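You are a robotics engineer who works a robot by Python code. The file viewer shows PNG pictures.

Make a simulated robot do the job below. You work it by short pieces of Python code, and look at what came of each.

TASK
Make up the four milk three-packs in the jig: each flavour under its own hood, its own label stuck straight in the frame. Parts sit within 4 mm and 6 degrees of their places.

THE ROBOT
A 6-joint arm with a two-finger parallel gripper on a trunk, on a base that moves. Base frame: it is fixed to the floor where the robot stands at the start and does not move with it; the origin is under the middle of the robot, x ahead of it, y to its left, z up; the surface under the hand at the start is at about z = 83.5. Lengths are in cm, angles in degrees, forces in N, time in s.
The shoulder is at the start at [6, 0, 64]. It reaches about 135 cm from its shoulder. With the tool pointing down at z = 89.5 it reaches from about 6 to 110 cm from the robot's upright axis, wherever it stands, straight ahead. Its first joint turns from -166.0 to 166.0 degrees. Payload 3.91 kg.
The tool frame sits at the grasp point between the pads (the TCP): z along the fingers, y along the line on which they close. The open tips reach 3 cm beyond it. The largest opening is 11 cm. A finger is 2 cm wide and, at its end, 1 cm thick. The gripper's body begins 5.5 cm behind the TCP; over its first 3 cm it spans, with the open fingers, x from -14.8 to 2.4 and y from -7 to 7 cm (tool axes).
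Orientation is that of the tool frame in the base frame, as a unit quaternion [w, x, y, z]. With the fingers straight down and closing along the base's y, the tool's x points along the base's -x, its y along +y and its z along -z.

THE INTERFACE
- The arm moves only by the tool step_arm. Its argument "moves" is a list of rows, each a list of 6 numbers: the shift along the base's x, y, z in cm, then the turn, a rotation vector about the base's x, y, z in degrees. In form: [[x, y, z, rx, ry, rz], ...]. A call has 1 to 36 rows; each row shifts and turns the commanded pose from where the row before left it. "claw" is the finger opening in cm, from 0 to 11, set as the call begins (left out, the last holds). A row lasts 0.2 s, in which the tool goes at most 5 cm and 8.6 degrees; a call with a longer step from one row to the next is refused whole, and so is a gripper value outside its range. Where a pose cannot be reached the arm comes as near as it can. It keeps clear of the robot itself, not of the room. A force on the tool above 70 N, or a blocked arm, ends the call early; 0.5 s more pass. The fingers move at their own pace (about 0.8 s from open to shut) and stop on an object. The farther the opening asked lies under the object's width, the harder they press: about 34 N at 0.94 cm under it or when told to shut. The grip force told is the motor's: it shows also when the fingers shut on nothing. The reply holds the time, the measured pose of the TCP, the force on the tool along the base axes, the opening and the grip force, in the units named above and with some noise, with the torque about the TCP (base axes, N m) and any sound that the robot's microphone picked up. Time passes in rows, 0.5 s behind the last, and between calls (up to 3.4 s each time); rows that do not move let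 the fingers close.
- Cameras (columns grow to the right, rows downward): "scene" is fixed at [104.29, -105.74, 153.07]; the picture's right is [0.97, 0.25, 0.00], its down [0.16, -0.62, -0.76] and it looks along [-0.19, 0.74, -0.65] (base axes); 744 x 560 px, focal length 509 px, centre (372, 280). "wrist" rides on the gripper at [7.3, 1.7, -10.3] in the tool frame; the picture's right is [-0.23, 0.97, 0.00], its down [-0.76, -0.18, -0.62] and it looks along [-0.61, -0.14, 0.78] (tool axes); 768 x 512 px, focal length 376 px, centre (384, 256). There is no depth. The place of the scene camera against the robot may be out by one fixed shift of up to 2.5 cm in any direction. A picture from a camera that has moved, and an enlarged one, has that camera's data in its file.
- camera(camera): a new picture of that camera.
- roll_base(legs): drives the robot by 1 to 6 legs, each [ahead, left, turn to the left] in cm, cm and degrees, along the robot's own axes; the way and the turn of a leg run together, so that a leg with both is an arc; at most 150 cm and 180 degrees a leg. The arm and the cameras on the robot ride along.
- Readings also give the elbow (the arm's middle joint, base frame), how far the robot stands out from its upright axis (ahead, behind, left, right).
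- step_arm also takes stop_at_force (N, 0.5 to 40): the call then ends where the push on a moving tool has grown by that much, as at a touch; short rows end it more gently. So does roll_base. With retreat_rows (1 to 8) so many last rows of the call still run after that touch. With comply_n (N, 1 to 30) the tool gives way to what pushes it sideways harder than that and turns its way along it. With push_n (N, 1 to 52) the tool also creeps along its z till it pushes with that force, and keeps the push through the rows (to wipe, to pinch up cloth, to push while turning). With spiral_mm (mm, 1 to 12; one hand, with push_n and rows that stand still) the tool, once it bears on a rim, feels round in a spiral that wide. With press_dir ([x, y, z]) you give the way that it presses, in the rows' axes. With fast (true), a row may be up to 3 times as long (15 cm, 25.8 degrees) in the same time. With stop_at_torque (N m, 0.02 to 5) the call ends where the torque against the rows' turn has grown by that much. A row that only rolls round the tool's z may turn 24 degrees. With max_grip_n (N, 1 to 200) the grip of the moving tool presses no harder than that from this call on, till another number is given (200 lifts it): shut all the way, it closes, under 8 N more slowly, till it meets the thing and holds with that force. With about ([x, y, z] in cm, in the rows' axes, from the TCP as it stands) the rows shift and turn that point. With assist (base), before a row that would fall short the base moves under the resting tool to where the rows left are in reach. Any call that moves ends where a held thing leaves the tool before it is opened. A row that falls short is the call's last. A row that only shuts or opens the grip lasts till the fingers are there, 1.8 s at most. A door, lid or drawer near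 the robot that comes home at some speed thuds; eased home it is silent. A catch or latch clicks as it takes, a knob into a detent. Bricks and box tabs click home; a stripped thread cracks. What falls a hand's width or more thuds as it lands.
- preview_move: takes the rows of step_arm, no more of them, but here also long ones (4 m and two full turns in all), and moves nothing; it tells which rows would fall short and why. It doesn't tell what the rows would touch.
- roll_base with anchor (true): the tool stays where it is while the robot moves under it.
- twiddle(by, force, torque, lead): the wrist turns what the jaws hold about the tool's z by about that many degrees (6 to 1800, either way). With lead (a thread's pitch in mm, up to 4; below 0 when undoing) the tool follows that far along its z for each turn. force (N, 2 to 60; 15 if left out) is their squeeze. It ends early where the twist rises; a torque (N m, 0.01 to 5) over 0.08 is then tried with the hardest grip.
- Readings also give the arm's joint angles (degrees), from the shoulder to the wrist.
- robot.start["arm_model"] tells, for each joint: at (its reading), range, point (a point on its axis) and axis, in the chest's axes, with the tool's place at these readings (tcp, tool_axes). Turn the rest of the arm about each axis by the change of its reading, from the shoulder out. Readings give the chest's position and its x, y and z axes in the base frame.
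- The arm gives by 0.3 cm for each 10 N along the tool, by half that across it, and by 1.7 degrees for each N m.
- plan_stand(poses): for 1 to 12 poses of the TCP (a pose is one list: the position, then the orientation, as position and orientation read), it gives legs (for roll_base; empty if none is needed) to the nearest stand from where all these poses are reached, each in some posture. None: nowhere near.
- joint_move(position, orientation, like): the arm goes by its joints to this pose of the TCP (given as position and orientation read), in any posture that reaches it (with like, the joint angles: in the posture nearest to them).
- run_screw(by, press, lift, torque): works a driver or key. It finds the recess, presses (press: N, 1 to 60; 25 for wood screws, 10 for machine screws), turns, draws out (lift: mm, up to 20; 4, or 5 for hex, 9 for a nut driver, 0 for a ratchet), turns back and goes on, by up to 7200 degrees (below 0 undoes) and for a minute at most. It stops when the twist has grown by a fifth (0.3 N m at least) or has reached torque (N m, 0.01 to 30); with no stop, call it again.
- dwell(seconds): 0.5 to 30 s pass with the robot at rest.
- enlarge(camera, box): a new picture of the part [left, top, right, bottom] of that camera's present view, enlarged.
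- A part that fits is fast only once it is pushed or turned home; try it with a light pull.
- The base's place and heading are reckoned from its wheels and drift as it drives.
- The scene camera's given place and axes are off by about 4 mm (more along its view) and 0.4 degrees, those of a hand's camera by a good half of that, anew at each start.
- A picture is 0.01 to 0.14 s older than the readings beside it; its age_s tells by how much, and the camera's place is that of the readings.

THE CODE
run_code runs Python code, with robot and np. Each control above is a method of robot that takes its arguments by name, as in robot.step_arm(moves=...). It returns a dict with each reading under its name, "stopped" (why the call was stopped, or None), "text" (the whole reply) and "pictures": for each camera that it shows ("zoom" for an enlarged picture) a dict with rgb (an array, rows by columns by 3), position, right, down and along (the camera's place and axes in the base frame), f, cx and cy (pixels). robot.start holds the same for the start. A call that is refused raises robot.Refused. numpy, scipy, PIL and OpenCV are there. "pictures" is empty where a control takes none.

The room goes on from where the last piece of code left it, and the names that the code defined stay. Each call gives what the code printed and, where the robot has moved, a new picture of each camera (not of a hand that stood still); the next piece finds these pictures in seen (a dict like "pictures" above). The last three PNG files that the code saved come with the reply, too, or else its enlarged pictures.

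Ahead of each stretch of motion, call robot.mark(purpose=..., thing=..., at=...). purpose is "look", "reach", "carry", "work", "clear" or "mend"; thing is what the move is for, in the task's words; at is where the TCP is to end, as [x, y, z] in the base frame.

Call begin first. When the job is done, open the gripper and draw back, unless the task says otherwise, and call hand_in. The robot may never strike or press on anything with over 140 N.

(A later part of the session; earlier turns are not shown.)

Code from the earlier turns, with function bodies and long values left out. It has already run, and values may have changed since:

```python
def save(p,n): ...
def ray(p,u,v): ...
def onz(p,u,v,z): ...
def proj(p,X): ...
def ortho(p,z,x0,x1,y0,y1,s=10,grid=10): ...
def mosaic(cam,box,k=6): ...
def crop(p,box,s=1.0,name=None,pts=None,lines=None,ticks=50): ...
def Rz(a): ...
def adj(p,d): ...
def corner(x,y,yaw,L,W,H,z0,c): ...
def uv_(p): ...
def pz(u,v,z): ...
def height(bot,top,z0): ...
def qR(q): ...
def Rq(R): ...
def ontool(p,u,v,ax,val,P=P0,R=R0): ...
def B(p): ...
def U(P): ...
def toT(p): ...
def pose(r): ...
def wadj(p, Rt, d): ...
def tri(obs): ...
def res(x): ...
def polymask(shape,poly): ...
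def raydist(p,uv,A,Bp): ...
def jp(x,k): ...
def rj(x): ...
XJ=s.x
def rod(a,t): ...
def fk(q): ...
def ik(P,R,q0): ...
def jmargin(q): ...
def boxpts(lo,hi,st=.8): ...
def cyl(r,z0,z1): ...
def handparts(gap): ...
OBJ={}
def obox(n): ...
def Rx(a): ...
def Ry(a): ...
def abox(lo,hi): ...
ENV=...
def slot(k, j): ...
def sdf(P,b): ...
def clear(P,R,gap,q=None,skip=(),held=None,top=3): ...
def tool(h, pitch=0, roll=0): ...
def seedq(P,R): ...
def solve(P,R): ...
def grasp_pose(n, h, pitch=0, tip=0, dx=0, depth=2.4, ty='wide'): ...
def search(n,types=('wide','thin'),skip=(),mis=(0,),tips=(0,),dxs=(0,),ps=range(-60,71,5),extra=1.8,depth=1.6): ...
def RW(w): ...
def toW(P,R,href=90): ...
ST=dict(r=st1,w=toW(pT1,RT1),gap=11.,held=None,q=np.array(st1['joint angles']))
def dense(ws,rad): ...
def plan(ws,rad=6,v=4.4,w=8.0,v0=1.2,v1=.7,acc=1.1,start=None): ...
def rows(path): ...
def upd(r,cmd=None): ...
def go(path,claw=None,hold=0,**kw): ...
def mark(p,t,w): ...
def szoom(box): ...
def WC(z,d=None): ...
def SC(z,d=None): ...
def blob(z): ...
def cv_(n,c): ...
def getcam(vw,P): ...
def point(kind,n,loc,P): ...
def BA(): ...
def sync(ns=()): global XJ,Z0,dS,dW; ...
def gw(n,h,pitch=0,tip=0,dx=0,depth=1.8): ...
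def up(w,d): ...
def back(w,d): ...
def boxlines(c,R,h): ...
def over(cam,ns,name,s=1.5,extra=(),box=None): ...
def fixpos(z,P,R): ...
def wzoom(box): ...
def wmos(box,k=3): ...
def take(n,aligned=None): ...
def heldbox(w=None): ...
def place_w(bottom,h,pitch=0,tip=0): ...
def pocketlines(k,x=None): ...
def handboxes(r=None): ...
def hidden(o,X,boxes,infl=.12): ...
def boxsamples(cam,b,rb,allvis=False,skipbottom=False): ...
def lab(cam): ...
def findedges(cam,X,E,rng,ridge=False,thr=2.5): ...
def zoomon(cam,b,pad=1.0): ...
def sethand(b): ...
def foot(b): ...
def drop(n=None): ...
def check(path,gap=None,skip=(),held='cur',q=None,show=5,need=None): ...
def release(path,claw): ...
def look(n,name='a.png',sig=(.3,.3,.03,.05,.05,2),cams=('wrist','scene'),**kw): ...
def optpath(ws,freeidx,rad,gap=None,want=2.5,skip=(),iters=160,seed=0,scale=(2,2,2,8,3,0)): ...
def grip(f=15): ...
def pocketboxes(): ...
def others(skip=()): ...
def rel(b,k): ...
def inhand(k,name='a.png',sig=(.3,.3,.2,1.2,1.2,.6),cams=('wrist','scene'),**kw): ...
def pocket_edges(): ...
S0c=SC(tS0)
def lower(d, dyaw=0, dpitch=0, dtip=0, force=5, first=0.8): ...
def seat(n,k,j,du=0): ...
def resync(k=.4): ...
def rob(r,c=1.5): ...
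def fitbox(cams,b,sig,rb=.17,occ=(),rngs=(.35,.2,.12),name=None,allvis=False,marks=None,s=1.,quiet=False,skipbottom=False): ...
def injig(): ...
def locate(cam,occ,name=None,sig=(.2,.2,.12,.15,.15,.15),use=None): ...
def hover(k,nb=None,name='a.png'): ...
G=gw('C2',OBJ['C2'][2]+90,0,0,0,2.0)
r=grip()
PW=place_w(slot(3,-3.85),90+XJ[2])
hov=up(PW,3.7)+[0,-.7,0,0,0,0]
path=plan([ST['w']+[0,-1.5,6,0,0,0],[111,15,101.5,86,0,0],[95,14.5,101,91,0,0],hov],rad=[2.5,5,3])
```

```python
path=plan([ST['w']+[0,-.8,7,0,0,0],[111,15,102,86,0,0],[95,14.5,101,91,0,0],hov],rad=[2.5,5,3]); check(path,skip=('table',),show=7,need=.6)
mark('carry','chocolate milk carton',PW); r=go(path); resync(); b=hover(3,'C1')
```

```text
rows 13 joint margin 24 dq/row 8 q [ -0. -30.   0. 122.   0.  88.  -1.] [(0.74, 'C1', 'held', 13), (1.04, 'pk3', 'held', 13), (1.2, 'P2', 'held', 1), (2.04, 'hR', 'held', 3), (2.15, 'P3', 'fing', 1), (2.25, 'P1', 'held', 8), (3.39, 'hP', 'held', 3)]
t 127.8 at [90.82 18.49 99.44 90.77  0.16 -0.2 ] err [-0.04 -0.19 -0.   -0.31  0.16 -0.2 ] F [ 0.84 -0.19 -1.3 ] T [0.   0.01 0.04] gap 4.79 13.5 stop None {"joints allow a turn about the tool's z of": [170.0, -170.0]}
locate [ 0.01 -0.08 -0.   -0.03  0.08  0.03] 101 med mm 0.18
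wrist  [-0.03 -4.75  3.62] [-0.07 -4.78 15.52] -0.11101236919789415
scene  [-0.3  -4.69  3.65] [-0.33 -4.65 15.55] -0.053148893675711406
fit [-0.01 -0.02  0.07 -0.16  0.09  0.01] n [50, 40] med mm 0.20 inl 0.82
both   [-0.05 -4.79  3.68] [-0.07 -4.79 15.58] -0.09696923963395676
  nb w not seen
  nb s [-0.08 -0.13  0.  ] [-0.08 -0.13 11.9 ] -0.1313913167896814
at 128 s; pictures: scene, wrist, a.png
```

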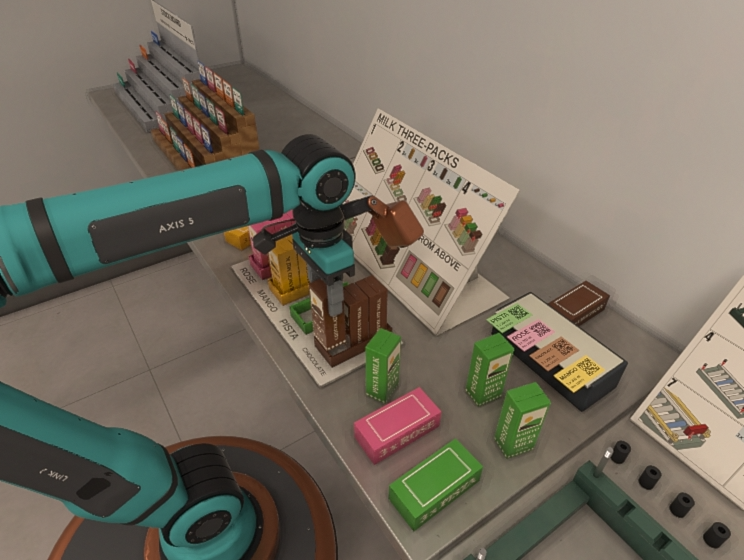

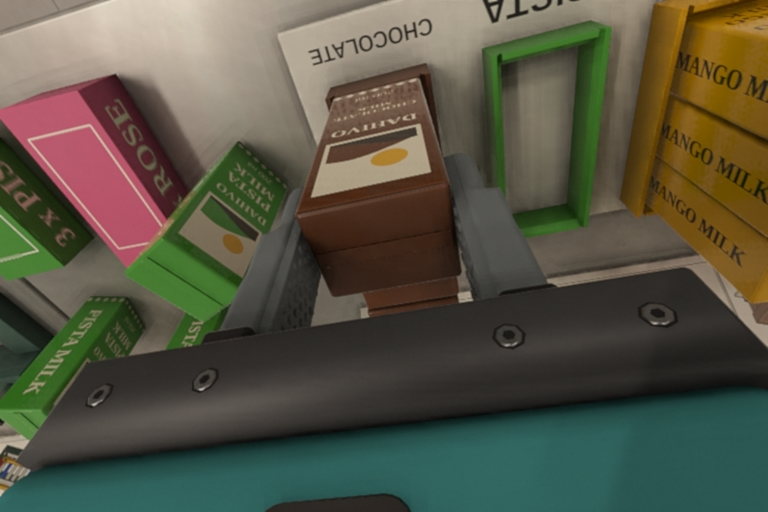

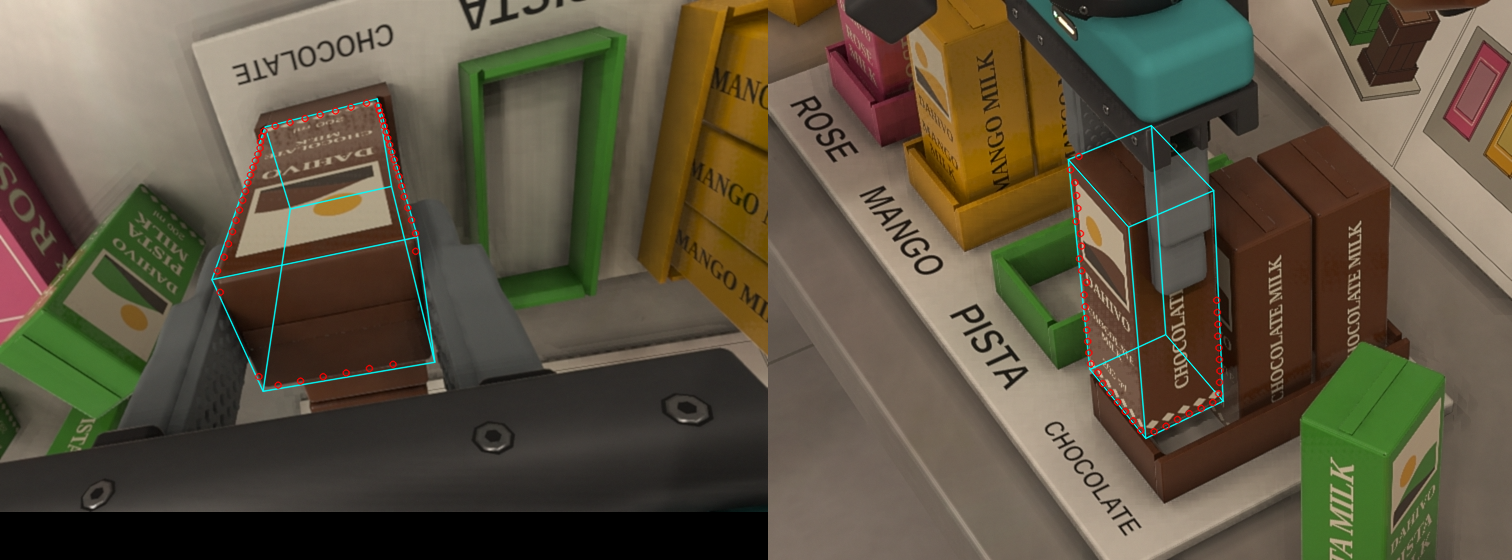

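```python
r=lower([.03,.88,-3.67],dyaw=.1,first=.92); resync(1 if r['stopped'] else .4)
assert abs(ST['m'][2]-95.8)<.35
seat('C2',3,-3.88); seat('C1',3,-.06)
G=gw('P2',OBJ['P2'][2],0,0,0,2.0)
path=plan([up(ST['w'],6.2),up(G,7),G],rad=[2.5,2.5],v1=.5); check(path,gap=6.,need=.4,show=7)
mark('reach','pista milk carton',G); r=release(path,6.); assert not r['stopped']; resync()
r=grip(); resync(); assert 3.6<r['finger_gap']<3.9
take('P2'); inhand(2,name='b.png',cams=('wrist',),sig=(.3,.3,.05,.2,.2,.3))
PW=place_w(slot(2,3.88),180+XJ[2]); hov=up(PW,3.7)
path=plan([up(ST['w'],15.5),up(hov,11.5),hov],rad=[4,3]); check(path,skip=('table',),show=7)
```

```text
t 129.8 at [90.87 19.57 95.79 91.03  0.06 -0.15] err [ 0.01  0.08  0.02 -0.03 -0.01 -0.07] F [-0.24 -1.83 -1.9 ] T [-0.01  0.01 -0.02] gap 4.79 13.0 stop None {"joints allow a turn about the tool's z of": [170.0, -170.0]}
left to go [-0.01 -0.08 -0.02]
rows 12 joint margin 22 dq/row 6 q [ 24.  -8.   0. 111.   0.  77. -17.] [(0.51, 'C2', 'fing', 2), (1.02, 'C1', 'fing', 2), (1.1, 'P2', 'fing', 10), (2.89, 'C3', 'fing', 4), (3.54, 'P3', 'fing', 11), (3.65, 'P1', 'fing', 4), (5.62, 'disp', 'fing', 12)]
t 134.2 at [111.86  35.96  95.35  83.11  -0.     0.  ] err [ 0.    0.1   0.29  0.13 -0.    0.  ] F [-0.33  0.51  0.1 ] T [ 0.01 -0.04  0.01] gap 5.99 0.1 stop None {"joints allow a turn about the tool's z of": [190.0, -150.0]}
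t 135.7 at [111.87  35.98  95.31  83.11   0.13  -0.3 ] err [ 0.01  0.08  0.14  0.08  0.13 -0.3 ] F [ 0.06 -0.22  0.  ] T [-0.02  0.02  0.  ] gap 3.8 14.0 stop None {'mean force': [-0.05, -0.05, 0.19], "joints allow a turn about the tool's z of": [190.0, -150.0]}
in hand [0.12 0.   5.9 ]
fit [ 0.31  0.04  0.01 -0.01 -0.17 -0.05] n [46] med mm 0.07 inl 0.91
held foot, top, yaw in pocket axes [30.94 12.4  -0.74] [30.87 12.35 11.16] -8.02266633586828
rows 21 joint margin 19 dq/row 5 q [-14. -20.   0. 116.   0.  84. -77.] [(1.03, 'pk2', 'held', 21), (3.08, 'C3', 'held', 12), (3.36, 'C1', 'held', 15), (4.05, 'disp', 'held', 1), (4.19, 'pk1', 'held', 21), (4.19, 'pk3', 'held', 21), (4.64, 'P3', 'fing', 1)]
at 136 s; pictures: scene, wrist, b.png
```

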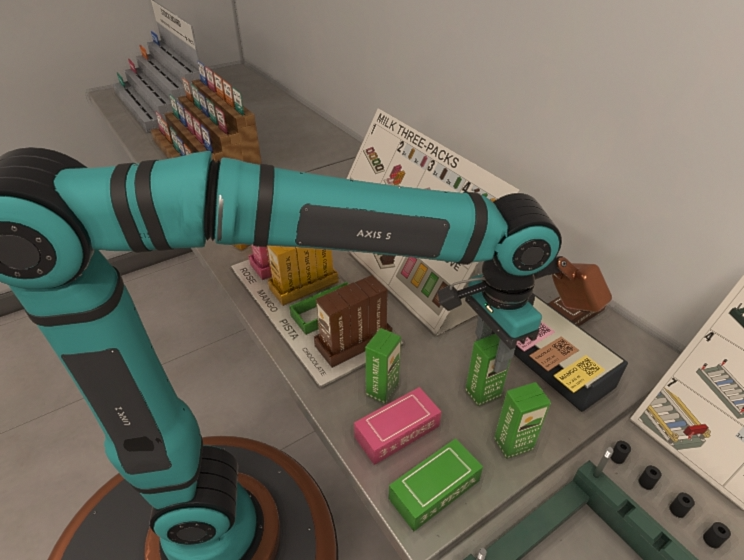

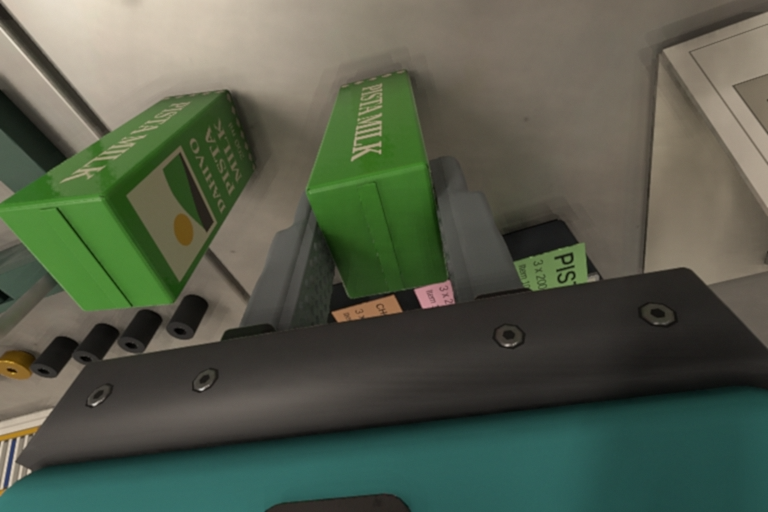

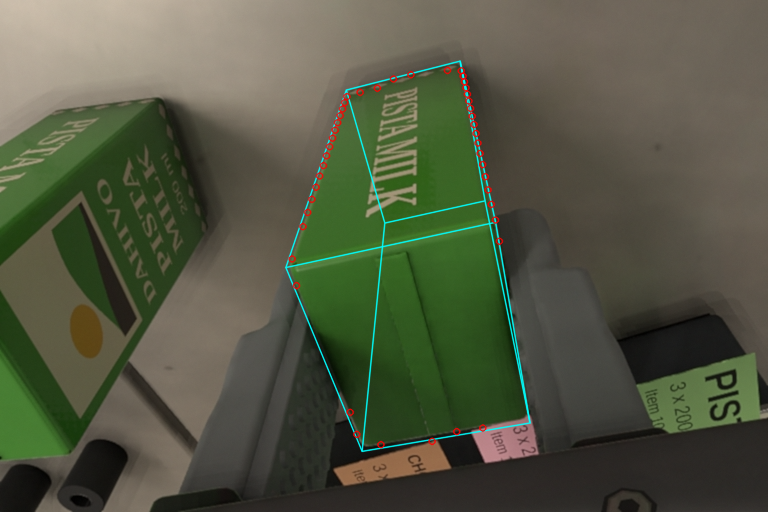

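```python
ST['hc'][2]=5.65; ST['hc'][0]=-.1; inhand(2,name=None,cams=('wrist',),sig=(.3,.3,.15,.15,.15,.3)); print(ST['hc'])
PW=place_w(slot(2,3.88),180+XJ[2]); hov=up(PW,3.8)
path=plan([up(ST['w'],15.5),up(hov,11.5),hov],rad=[4,3]); check(path,skip=('table',),show=7,need=.9)
mark('carry','pista milk carton',PW); r=go(path); resync(); b=hover(2)
```

```text
fit [ 0.08  0.01 -0.07 -0.07 -0.07  0.14] n [48] med mm 0.09 inl 0.85
held foot, top, yaw in pocket axes [30.94 12.4  -0.57] [30.86 12.34 11.33] -7.885428574113533
[-0.18  0.04  5.72]
rows 21 joint margin 19 dq/row 5 q [-14. -20.   0. 116.   0.  84. -77.] [(1.13, 'pk2', 'held', 21), (3.21, 'C3', 'held', 12), (3.46, 'C1', 'held', 15), (4.05, 'disp', 'held', 1), (4.22, 'pk1', 'held', 21), (4.22, 'pk3', 'held', 21), (4.64, 'P3', 'fing', 1)]
t 140.5 at [ 81.37  27.03  99.71 180.78   0.09   0.4 ] err [ 0.02 -0.11  0.03 -0.31  0.09  0.4 ] F [ 0.14 -0.01 -1.9 ] T [ 0.01 -0.01 -0.03] gap 3.8 13.4 stop None {"joints allow a turn about the tool's z of": [240.0, -90.0]}
locate [-0.09  0.    0.04  0.05  0.08 -0.02] 69 med mm 0.16
wrist  [-0.13  3.77  3.72] [-0.01  3.79 15.62] 0.06699083179833565
scene  [-0.15  3.83  3.72] [-0.07  3.83 15.62] -0.24335276307897402
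fit [ 0.04 -0.04  0.   -0.16 -0.12 -0.88] n [38, 27] med mm 0.10 inl 0.91
both   [-0.18  3.83  3.73] [-0.04  3.81 15.63] -0.8151137801104085
at 140 s; pictures: scene, wrist, a.png
```

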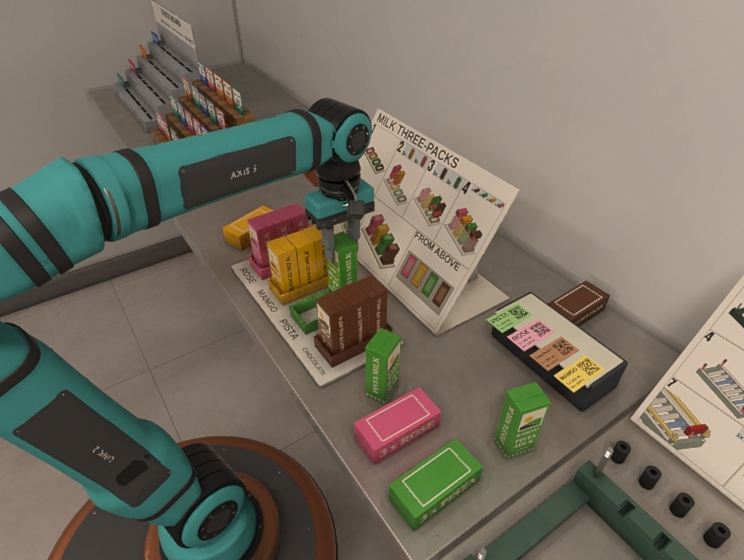

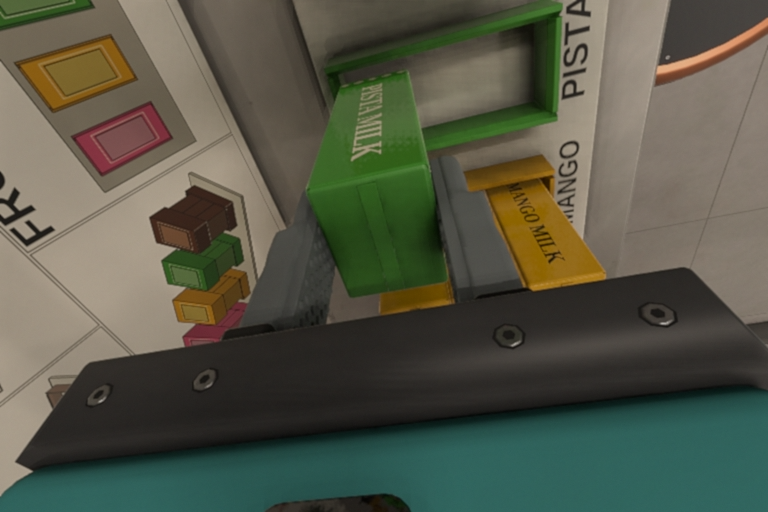

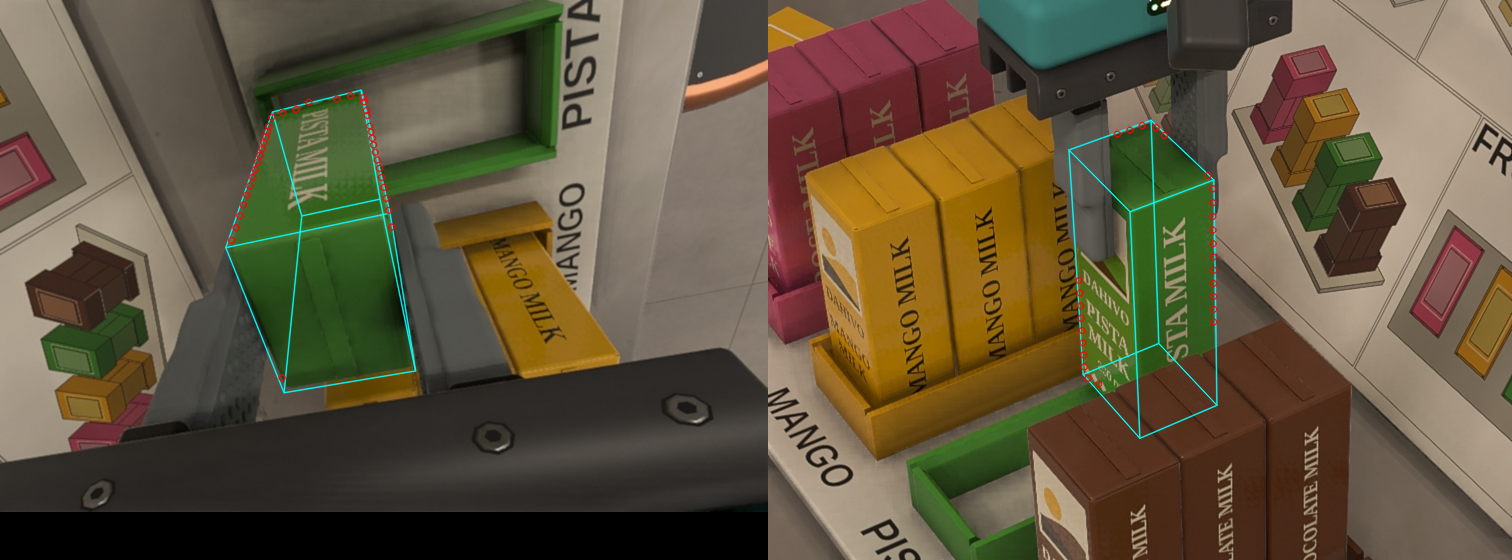

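```python
r=lower([.07,.08,-3.73],dyaw=.3); resync(1 if r['stopped'] else .4)
assert abs(ST['m'][2]-95.95)<.4
seat('P2',2,3.88)
G=gw('P3',OBJ['P3'][2]+90,0,0,0,2.0)
path=plan([up(ST['w'],6.5),up(G,7),G],rad=[2.5,3.5],v1=.5); check(path,gap=6.6,need=.4,show=7)
mark('reach','pista milk carton',G); r=release(path,6.6); assert not r['stopped']; resync()
r=grip(); resync(); assert 4.6<r['finger_gap']<4.9
take('P3'); inhand(2,name='b.png',cams=('wrist',),sig=(.3,.3,.15,.15,.15,.3)); print(ST['hc'])
PW=place_w(slot(2,0),90+XJ[2]); hov=up(PW,3.8)+[0,-.7,0,0,0,0]
path=plan([up(ST['w'],15.5),up(hov,11.5)+[0,-1.2,0,0,0,0],hov],rad=[7,3]); check(path,skip=('table',),show=7)
```

```text
t 142.3 at [ 81.4   27.08  96.01 181.25   0.1    0.4 ] err [-0.02 -0.09  0.05 -0.01  0.06  0.24] F [ 0.49 -1.44  1.8 ] T [ 0.02 -0.11  0.02] gap 3.8 13.3 stop None {"joints allow a turn about the tool's z of": [250.0, -90.0]}
left to go [ 0.02  0.09 -0.05]
rows 16 joint margin 28 dq/row 6 q [  35.   -5.    0.  108.    0.   77. -112.] [(0.89, 'P3', 'fing', 14), (1.36, 'P2', 'fing', 1), (3.25, 'C1', 'fing', 6), (3.25, 'C3', 'fing', 6), (3.99, 'P1', 'fing', 8), (4.09, 'C2', 'fing', 4), (5.33, 'disp', 'fing', 16)]
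t 147.2 at [121.39  33.28  94.86 167.08   0.15   0.21] err [-0.14  0.05 -0.2  -0.02  0.15  0.21] F [ 0.34 -0.23  1.5 ] T [ 0.04 -0.   -0.03] gap 6.6 0.1 stop None {"joints allow a turn about the tool's z of": [280.0, -60.0]}
t 148.5 at [121.44  33.29  94.9  167.08   0.25   0.26] err [-0.04  0.04 -0.08 -0.01  0.19  0.18] F [-0.64 -0.04  1.5 ] T [0.   0.01 0.01] gap 4.8 14.1 stop None {'mean force': [0.03, 0.26, 0.14], "joints allow a turn about the tool's z of": [280.0, -60.0]}
in hand [0.12 0.   5.49]
fit [ 0.04  0.21 -0.1   0.12 -0.26 -0.08] n [47] med mm 0.06 inl 0.87
held foot, top, yaw in pocket axes [40.27  9.35 -0.85] [40.31  9.34 11.05] -14.093037051523936
[-0.09 -0.04  5.59]
rows 18 joint margin 18 dq/row 15 q [-16. -25.   0. 119.   0.  85.  15.] [(0.78, 'P2', 'held', 18), (1.13, 'pk2', 'held', 18), (3.17, 'C3', 'held', 10), (3.19, 'C1', 'held', 11), (3.26, 'C2', 'held', 12), (3.66, 'M1', 'fing', 18), (3.66, 'M3', 'fing', 18)]
at 149 s; pictures: scene, wrist, b.png
```

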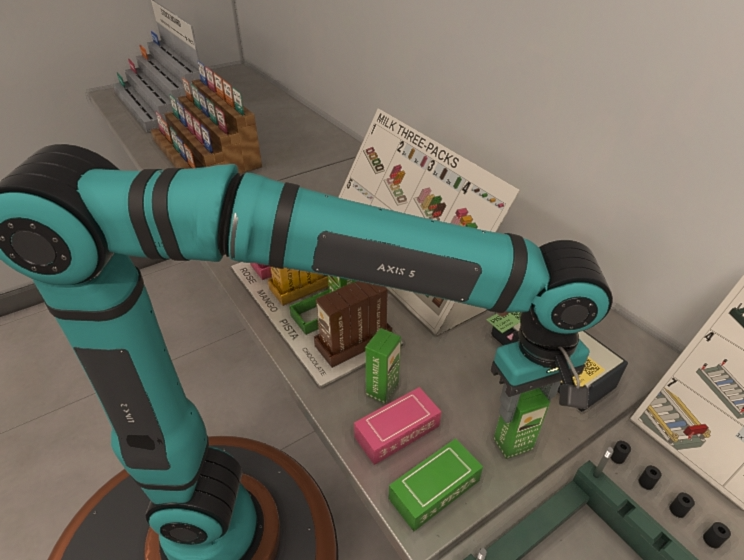

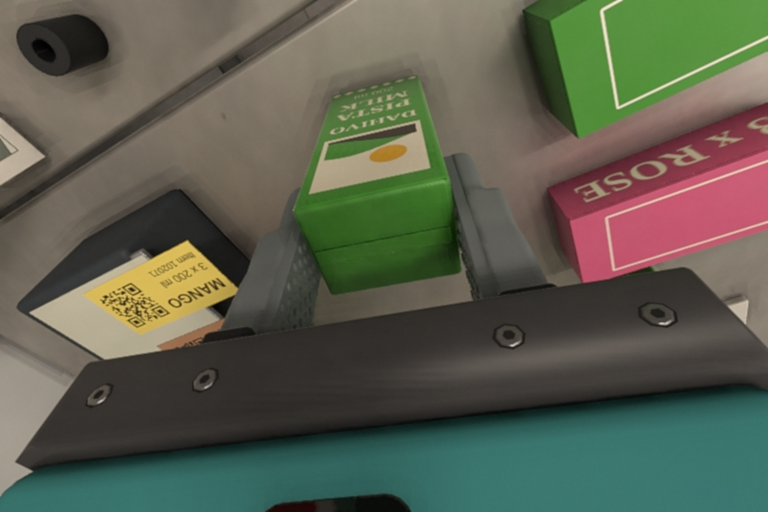

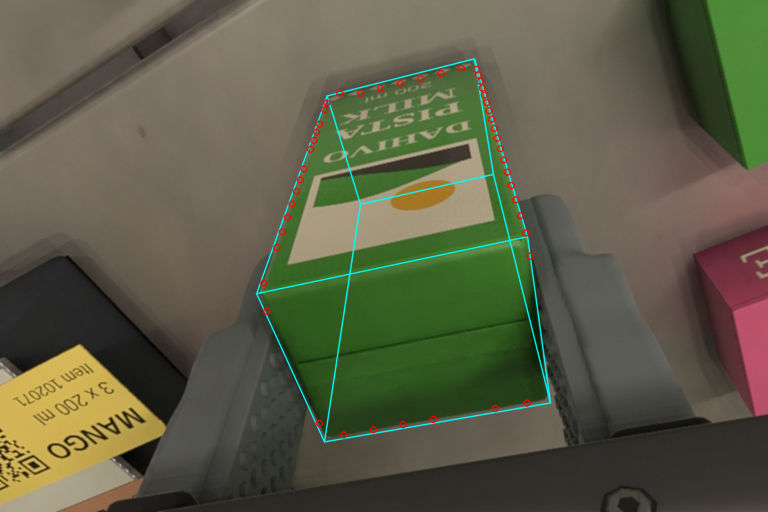

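```python
mark('carry','pista milk carton',PW); r=go(path); resync(); b=hover(2,'P2')
```

```text
t 152.6 at [81.17 22.49 99.67 90.93 -0.15 -0.06] err [ 0.01  0.07  0.12 -0.16 -0.15 -0.06] F [ 0.83 -0.47 -2.7 ] T [-0.04 -0.02  0.01] gap 4.8 14.1 stop None {"joints allow a turn about the tool's z of": [150.0, -180.0]}
locate [-0.15 -0.15  0.08 -0.07  0.05 -0.04] 111 med mm 0.22
wrist  [-0.15 -0.88  4.04] [-0.2  -0.83 15.94] -0.7114203557423338
scene  [-0.13 -0.92  4.03] [-0.18 -0.79 15.93] -0.8621098819593271
fit [ 0.    0.   -0.01 -0.14  0.04 -0.17] n [53, 25] med mm 0.09 inl 0.91
both   [-0.15 -0.9   4.03] [-0.2  -0.82 15.93] -0.8819985557375105
  nb w not seen
  nb s [-0.03  3.73 -0.  ] [-0.03  3.73 11.9 ] -0.13810955215810594
at 153 s; pictures: scene, wrist, a.png
```

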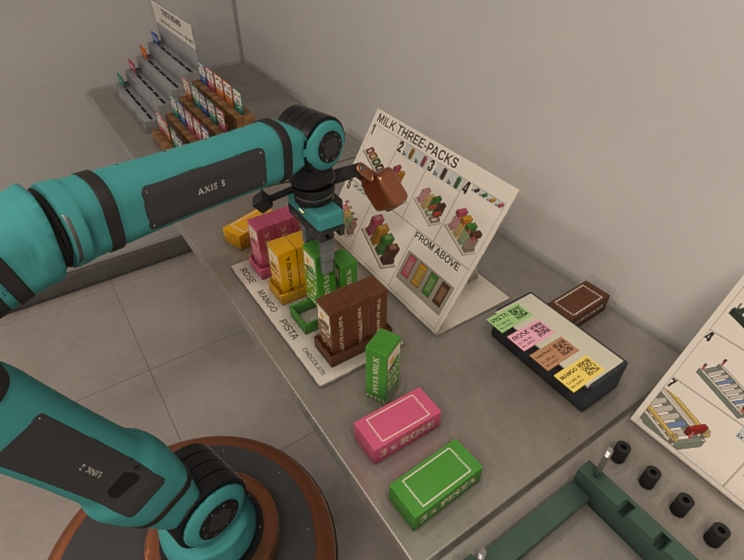

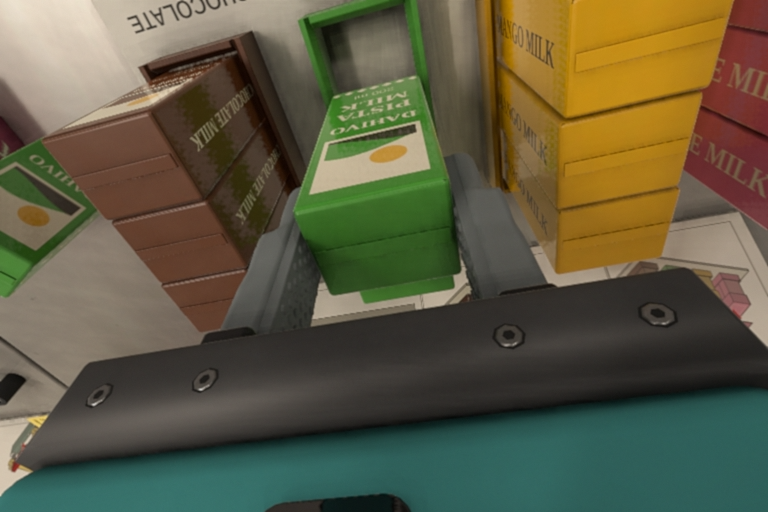

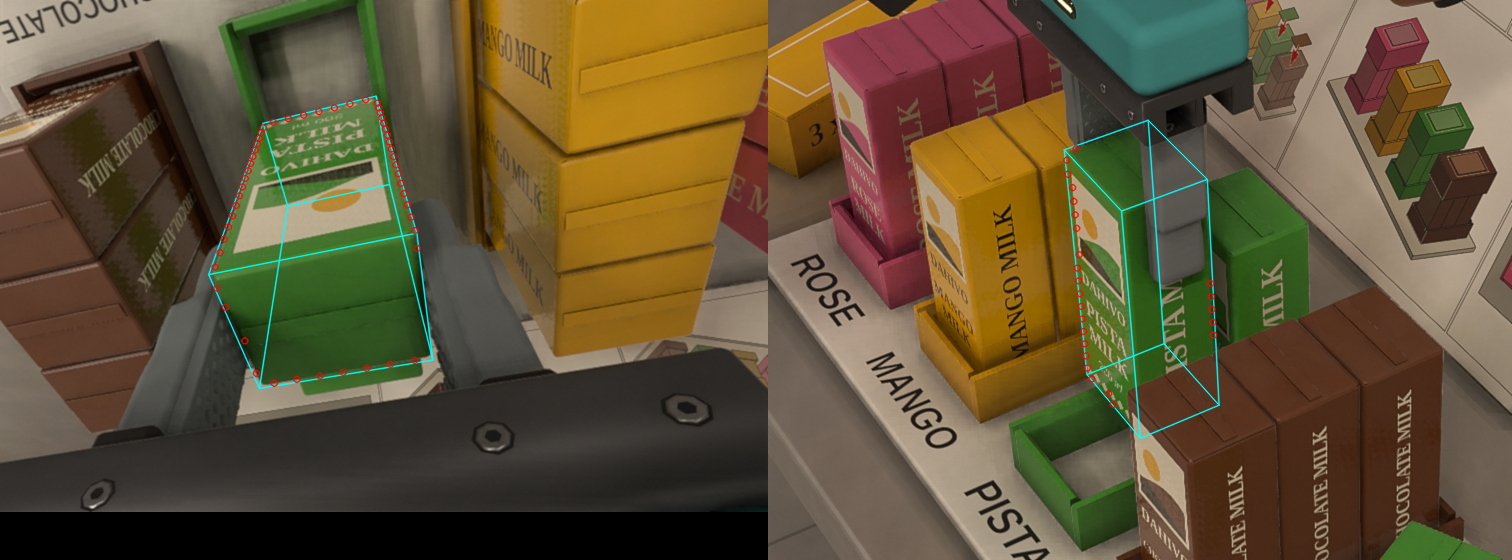

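```python
r=lower([.14,.82,-3.98],dyaw=.6,dpitch=.3); resync(1 if r['stopped'] else .4)
assert abs(ST['m'][2]-95.75)<.4
seat('P3',2,-.07); seat('P2',2,3.76)
G=gw('P1',OBJ['P1'][2]-90,0,0,0,2.0)
path=plan([up(ST['w'],6.5),up(G,7.2),G],rad=[2.5,2.5],v1=.5); check(path,gap=6.5,need=.4,show=7)
mark('reach','pista milk carton',G); r=release(path,6.5); assert not r['stopped']; resync()
r=grip(); resync(); assert 4.6<r['finger_gap']<4.9
take('P1'); inhand(2,name='b.png',cams=('wrist',),sig=(.3,.3,.15,.15,.15,.3)); print(ST['hc'])
PW=place_w(slot(2,-3.87),90+XJ[2]); hov=up(PW,3.8)+[0,-.8,0,0,0,0]
path=plan([up(ST['w'],5.5),[99,12,101,60,0,0],[82,12,100.5,91,0,0],hov],rad=[2.5,4,4]); check(path,skip=('table',),show=7)
```

```text
t 155.2 at [81.26 23.05 95.66 91.29 -0.2  -0.16] err None F [ 0.62 -0.25 -1.9 ] T [-0.01 -0.01 -0.02] gap 4.8 13.8 stop stopped in row 5: the force on the tool changed by as much as was asked; the commanded pose now lies on the row's line, as far along as the tool got {"joints allow a turn about the tool's z of": [150.0, -180.0], 'stopped in row 5': "the force on the tool changed by as much as was asked; the commanded pose now lies on the row's line, as far along as the tool got"}
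left to go [ 0.03  0.16 -0.04]
rows 14 joint margin 23 dq/row 4 q [ 19. -24.   0. 124.   0.  81.  44.] [(0.79, 'P3', 'fing', 2), (0.85, 'P1', 'fing', 12), (1.32, 'P2', 'fing', 1), (2.33, 'C1', 'fing', 1), (2.39, 'M3', 'fing', 1), (2.47, 'C2', 'fing', 1), (2.51, 'M1', 'fing', 1)]
t 159.1 at [102.01  22.18  95.3   27.86  -0.01   0.11] err [-0.07  0.1   0.24  0.57 -0.01  0.11] F [ 0.21 -0.08  0.1 ] T [ 0.01 -0.01  0.01] gap 6.48 0.1 stop None {"joints allow a turn about the tool's z of": [120.0, -210.0]}
t 160.4 at [102.06  22.18  95.33  27.75  -0.     0.  ] err [ 0.02  0.06  0.18  0.23  0.01 -0.05] F [-0.88 -0.52  0.5 ] T [-0.06  0.05  0.01] gap 4.75 13.8 stop None {'mean force': [-0.04, 0.1, -0.1], "joints allow a turn about the tool's z of": [120.0, -210.0]}
in hand [0.03 0.   5.92]
fit [-0.04 -0.33 -0.04 -0.1   0.07 -0.16] n [49] med mm 0.05 inl 1.00
held foot, top, yaw in pocket axes [21.11 -1.33 -0.79] [21.08 -1.33 11.11] 26.50226132368988
[-0.29 -0.04  5.96]
rows 14 joint margin 22 dq/row 10 q [-18. -29.   0. 121.   0.  88.  17.] [(0.79, 'P3', 'held', 14), (1.14, 'pk2', 'held', 14), (2.16, 'hR', 'held', 1), (2.65, 'C2', 'held', 8), (2.89, 'pk3', 'held', 8), (3.77, 'M1', 'fing', 14), (4.2, 'pk1', 'held', 14)]
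at 160 s; pictures: scene, wrist, b.png
```

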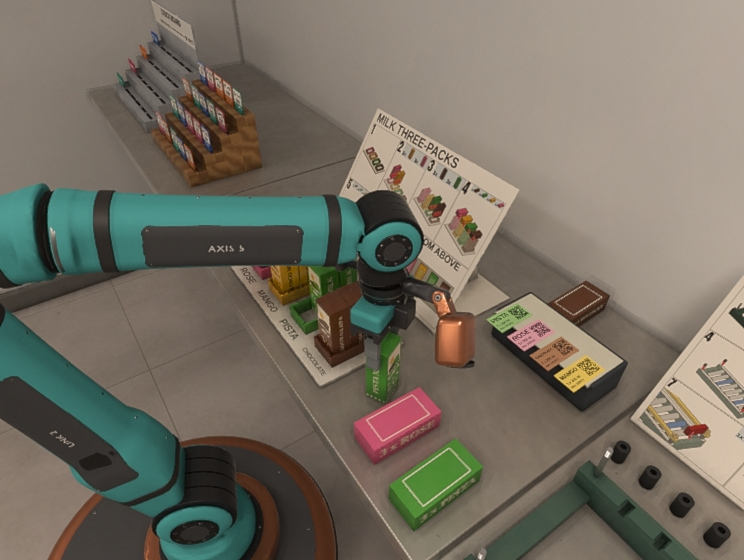

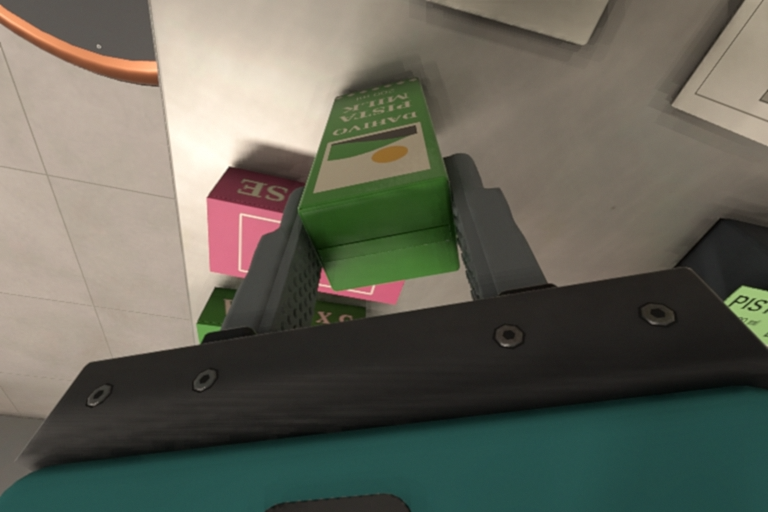

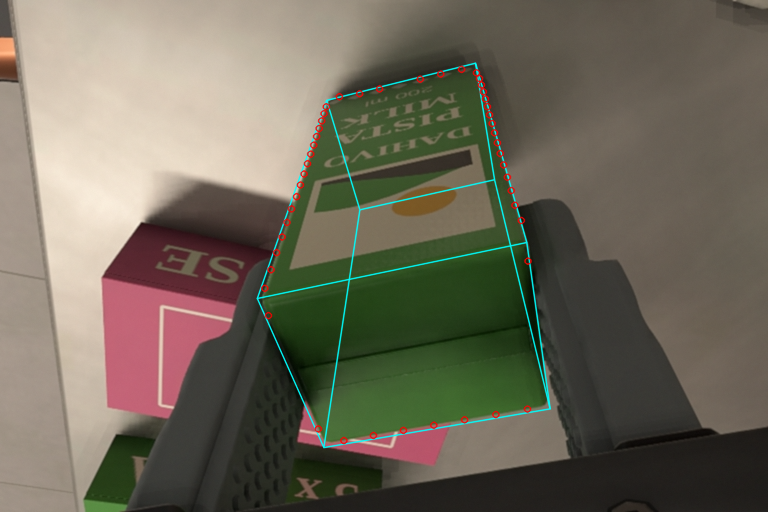

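```python
mark('carry','pista milk carton',PW); r=go(path); resync(); b=hover(2,'P3')
```

```text
t 163.8 at [81.29 18.26 99.8  91.39  0.21 -0.1 ] err [ 0.03  0.02 -0.12  0.3   0.21 -0.1 ] F [ 0.06 -0.22 -2.1 ] T [-0.03  0.02 -0.01] gap 4.75 13.4 stop None {"joints allow a turn about the tool's z of": [150.0, -190.0]}
locate [-0.12 -0.14  0.05  0.01  0.12 -0.04] 139 med mm 0.16
wrist  [-0.15 -4.82  3.77] [-0.16 -4.87 15.67] -0.3197829076439689
scene  [-0.2  -4.83  3.77] [-0.21 -4.82 15.67] -0.40249173375536884
fit [ 0.    0.01  0.02  0.1  -0.03 -0.17] n [52, 34] med mm 0.09 inl 1.00
both   [-0.15 -4.84  3.79] [-0.16 -4.86 15.69] -0.4853978638234935
  nb w [-0.03 -0.07 -0.  ] [-0.03 -0.07 11.9 ] 0.01883035103919184
  nb s [-0.09 -0.07  0.01] [-0.09 -0.07 11.91] 0.02053887604478888
at 164 s; pictures: scene, wrist, a.png
```

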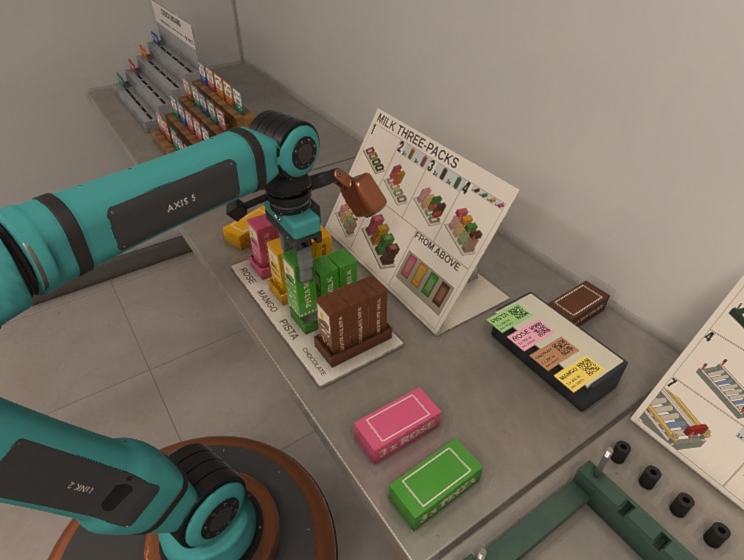

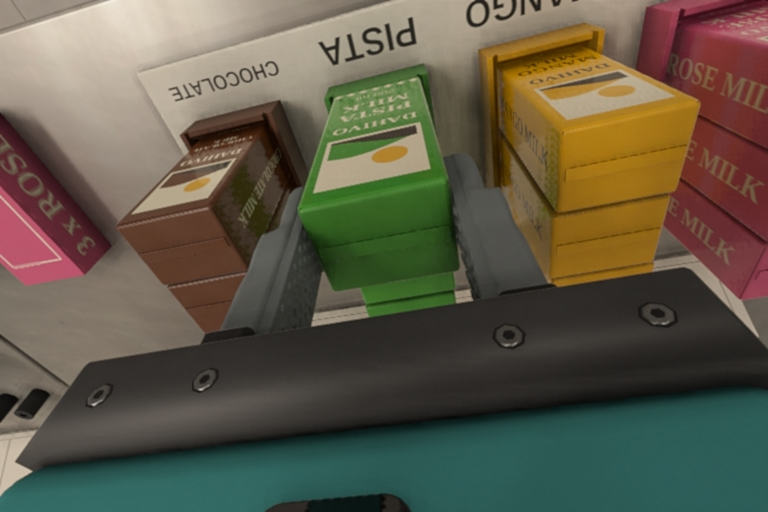

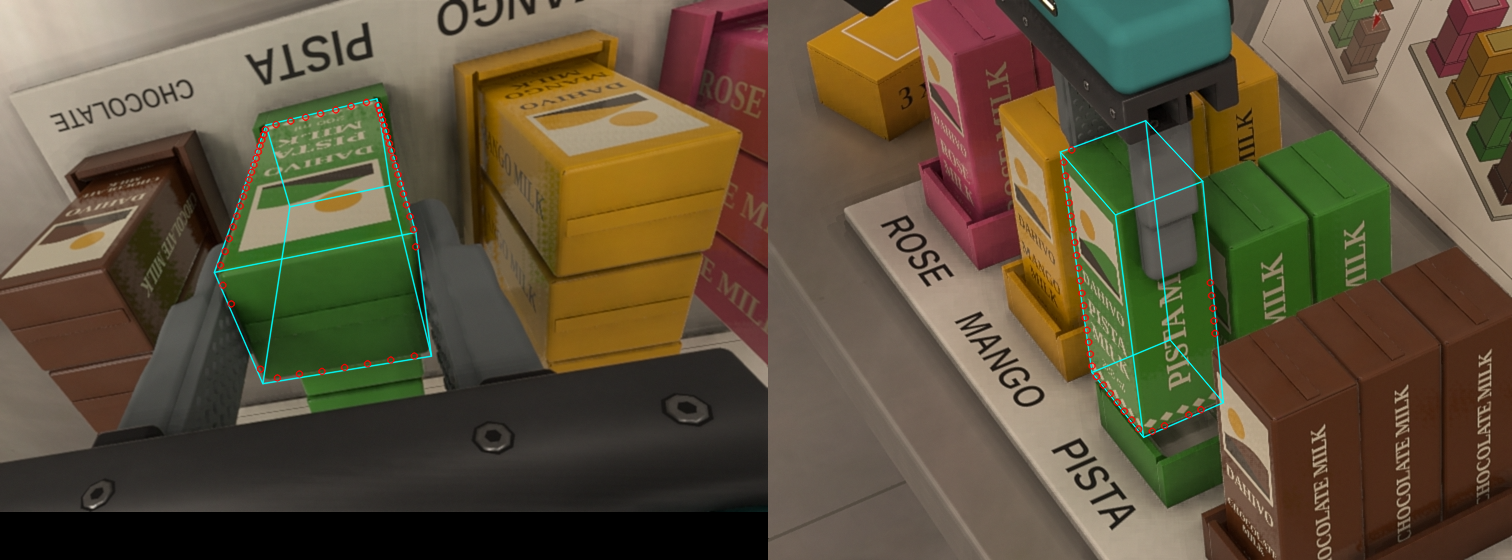

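```python
r=lower([.12,.95,-3.77],dyaw=.35,first=.92); resync(1 if r['stopped'] else .4)
seat('P1',2,-3.88)
HL,HW,HH=12.24,5.56,3.82
fl,fw=8.56/2,4.33/2
FRAME=(np.array([(t,s*fw,HH/2) for s in(-1,1) for t in np.linspace(-fl+.4,fl-.4,12)]+[(s*fl,t,HH/2) for s in(-1,1) for t in np.linspace(-fw+.4,fw-.4,8)]),np.array([(1.,0,0)]*24+[(0,1.,0)]*16))
for n in ('hC','hP','hR','hM'):
    b=fitbox([S0c],obox(n),(.3,.3,.01,.02,.02,2),rb=.01,allvis=True,marks=FRAME,occ=[ENV['disp']],rngs=(.2,.1)); print(n,foot(b),OBJ[n])
def hgw(n,h,pitch=0,dx=0,depth=2.2):   # depth: finger tips below the hood's top
    u,v,y,z=OBJ[n]; w=np.array([u,v,z+HH-depth,h,pitch,0.]); w[:3]+=Rz(h)@[dx,0,0]-RW(w)[:,2]*3; return w
for p,dx in ((0,3.2),(0,3.6),(-4,3),(-4,3.4),(-6,3)):
    G=hgw('hC',OBJ['hC'][2]-180,p,dx); q,ok=solve(G[:3],RW(G)); print(p,dx,G,q,clear(G[:3],RW(G),7.4,q,skip=('hC','table'),top=4))
```

```text
t 166.1 at [81.41 19.14 96.09 91.29  0.15  0.06] err [ 0.03 -0.07 -0.01 -0.27  0.07  0.09] F [-0.68 -0.74 -1.7 ] T [-0.02  0.08  0.  ] gap 4.75 13.6 stop None {"joints allow a turn about the tool's z of": [150.0, -180.0]}
left to go [-0.03  0.07  0.01]
fit [-0.01 -0.    0.   -0.    0.   -0.05] n [52, 33] med mm 0.07 inl 1.00
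hC [107.18  63.83  83.46] [np.float64(107.177645313712), np.float64(63.83068718709569), np.float64(92.81251953215909), 83.45796728641974]
fit [-0.01 -0.01  0.   -0.   -0.   -0.03] n [95, 40] med mm 0.11 inl 1.00
hP [120.72  18.52  83.46] [np.float64(120.71243541656405), np.float64(18.53155674066414), np.float64(93.03224972216643), 83.45796728641974]
fit [-0.01 -0.01  0.01 -0.   -0.   -0.04] n [93, 40] med mm 0.14 inl 0.99
hR [110.09  19.53  83.46] [np.float64(110.07556537781572), np.float64(19.540700497528803), np.float64(89.93974230156468), 83.45796728641974]
fit [-0.01 -0.01  0.01  0.   -0.01 -0.02] n [94, 40] med mm 0.23 inl 1.00
hM [47.53 22.   83.46] [np.float64(47.51871526530563), np.float64(22.00575057369687), np.float64(108.81751032439762), 83.45796728641974]
0 3.2 [107.33  60.63  88.08 -87.19   0.     0.  ] [ 12.96  14.61   0.    92.43   0.01  72.97 164.11] [(0.83, 'wall', 'cam'), (2.68, 'disp', 'copper'), (3.41, 'board', 'fore'), (10.2, 'C2', 'upper')]
0 3.6 [107.35  60.24  88.08 -87.19   0.     0.  ] [ 13.04  14.24   0.    92.93   0.01  72.84 164.02] [(1.23, 'wall', 'cam'), (2.68, 'disp', 'copper'), (3.48, 'board', 'fore'), (10.45, 'C2', 'upper')]
-4 3 [107.34  60.63  88.07 -87.19  -4.     0.  ] [ 13.27  13.31   0.    94.24   1.21  68.62 163.39] [(1.52, 'wall', 'cam'), (1.61, 'disp', 'copper'), (3.72, 'board', 'fore'), (11.09, 'C2', 'upper')]
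-4 3.4 [107.35  60.23  88.07 -87.19  -4.     0.  ] [ 13.36  12.95   0.    94.73   1.22  68.5  163.3 ] [(1.61, 'disp', 'copper'), (1.92, 'wall', 'cam'), (3.81, 'board', 'fore'), (11.33, 'C2', 'upper')]
-6 3 [107.34  60.52  88.06 -87.19  -6.     0.  ] [ 13.46  12.59   0.    95.28   1.86  66.39 162.95] [(1.06, 'disp', 'copper'), (1.98, 'wall', 'cam'), (3.87, 'board', 'fore'), (11.58, 'C2', 'upper')]
at 166 s; pictures: scene, wrist
```

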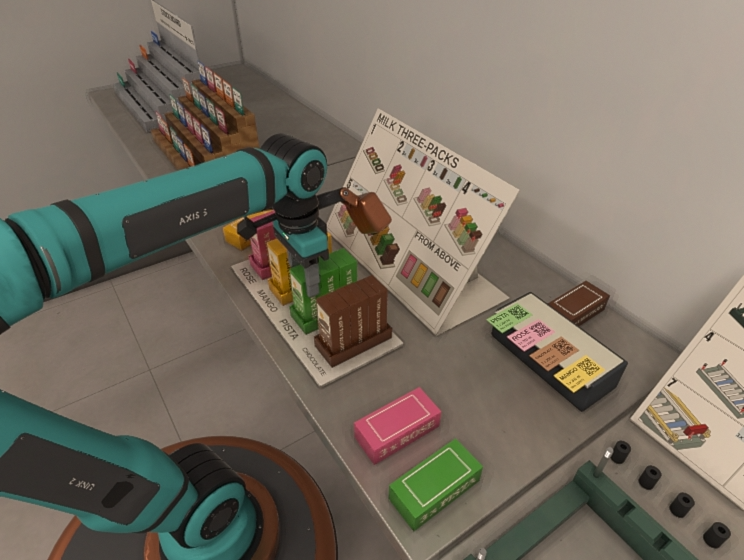

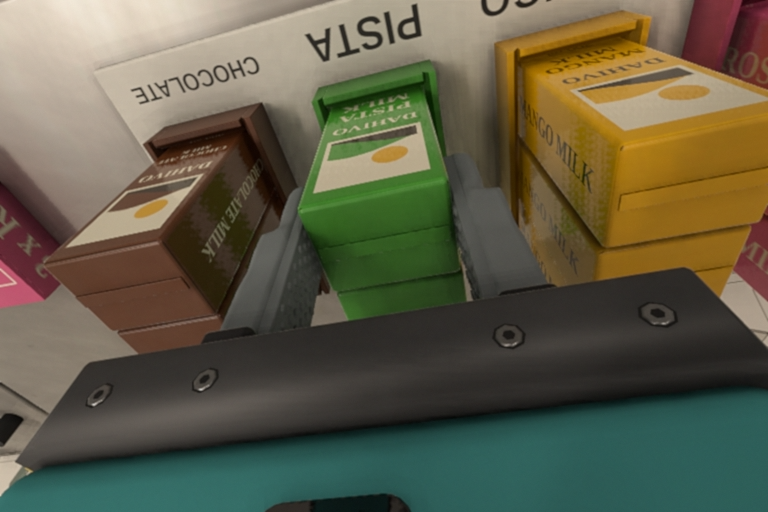

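```python
G=hgw('hC',OBJ['hC'][2]-180,-3,3.3); pre=up(G,5)
path=plan([up(ST['w'],6.5),[106,38,103,-20,-3,0],[108,58.5,99,-85,-3,0],pre],rad=[2.5,10,4]); check(path,gap=7.2,need=.8,show=7)
mark('reach','chocolate hood',G); r=release(path,7.2); assert not r['stopped']; resync()
look('hC',sig=(.3,.3,.1,.05,.05,1));
```

```text
rows 28 joint margin 8 dq/row 8 q [ 13.  13.   0.  90.   1.  75. 164.] [(1.1, 'P1', 'fing', 2), (1.55, 'P3', 'fing', 2), (1.6, 'wall', 'cam', 28), (1.93, 'C2', 'fing', 1), (2.1, 'M1', 'fing', 1), (2.2, 'C1', 'fing', 1), (2.44, 'M3', 'fing', 1)]
t 172.9 at [107.42  60.44  93.06 -87.28  -2.72   0.15] err [ 0.07  0.06 -0.01 -0.1   0.28  0.15] F [ 0.83 -0.33 -0.3 ] T [ 0.01 -0.01  0.01] gap 7.18 0.0 stop None {"joints allow a turn about the tool's z of": [0.0, -330.0]}
fit [-0.08 -0.04  0.05 -0.   -0.01 -0.03] n [34, 28, 57, 27] med mm 0.06 inl 0.97
hC [107.22  63.75  92.79  83.51]
at 173 s; pictures: scene, wrist, a.png
```

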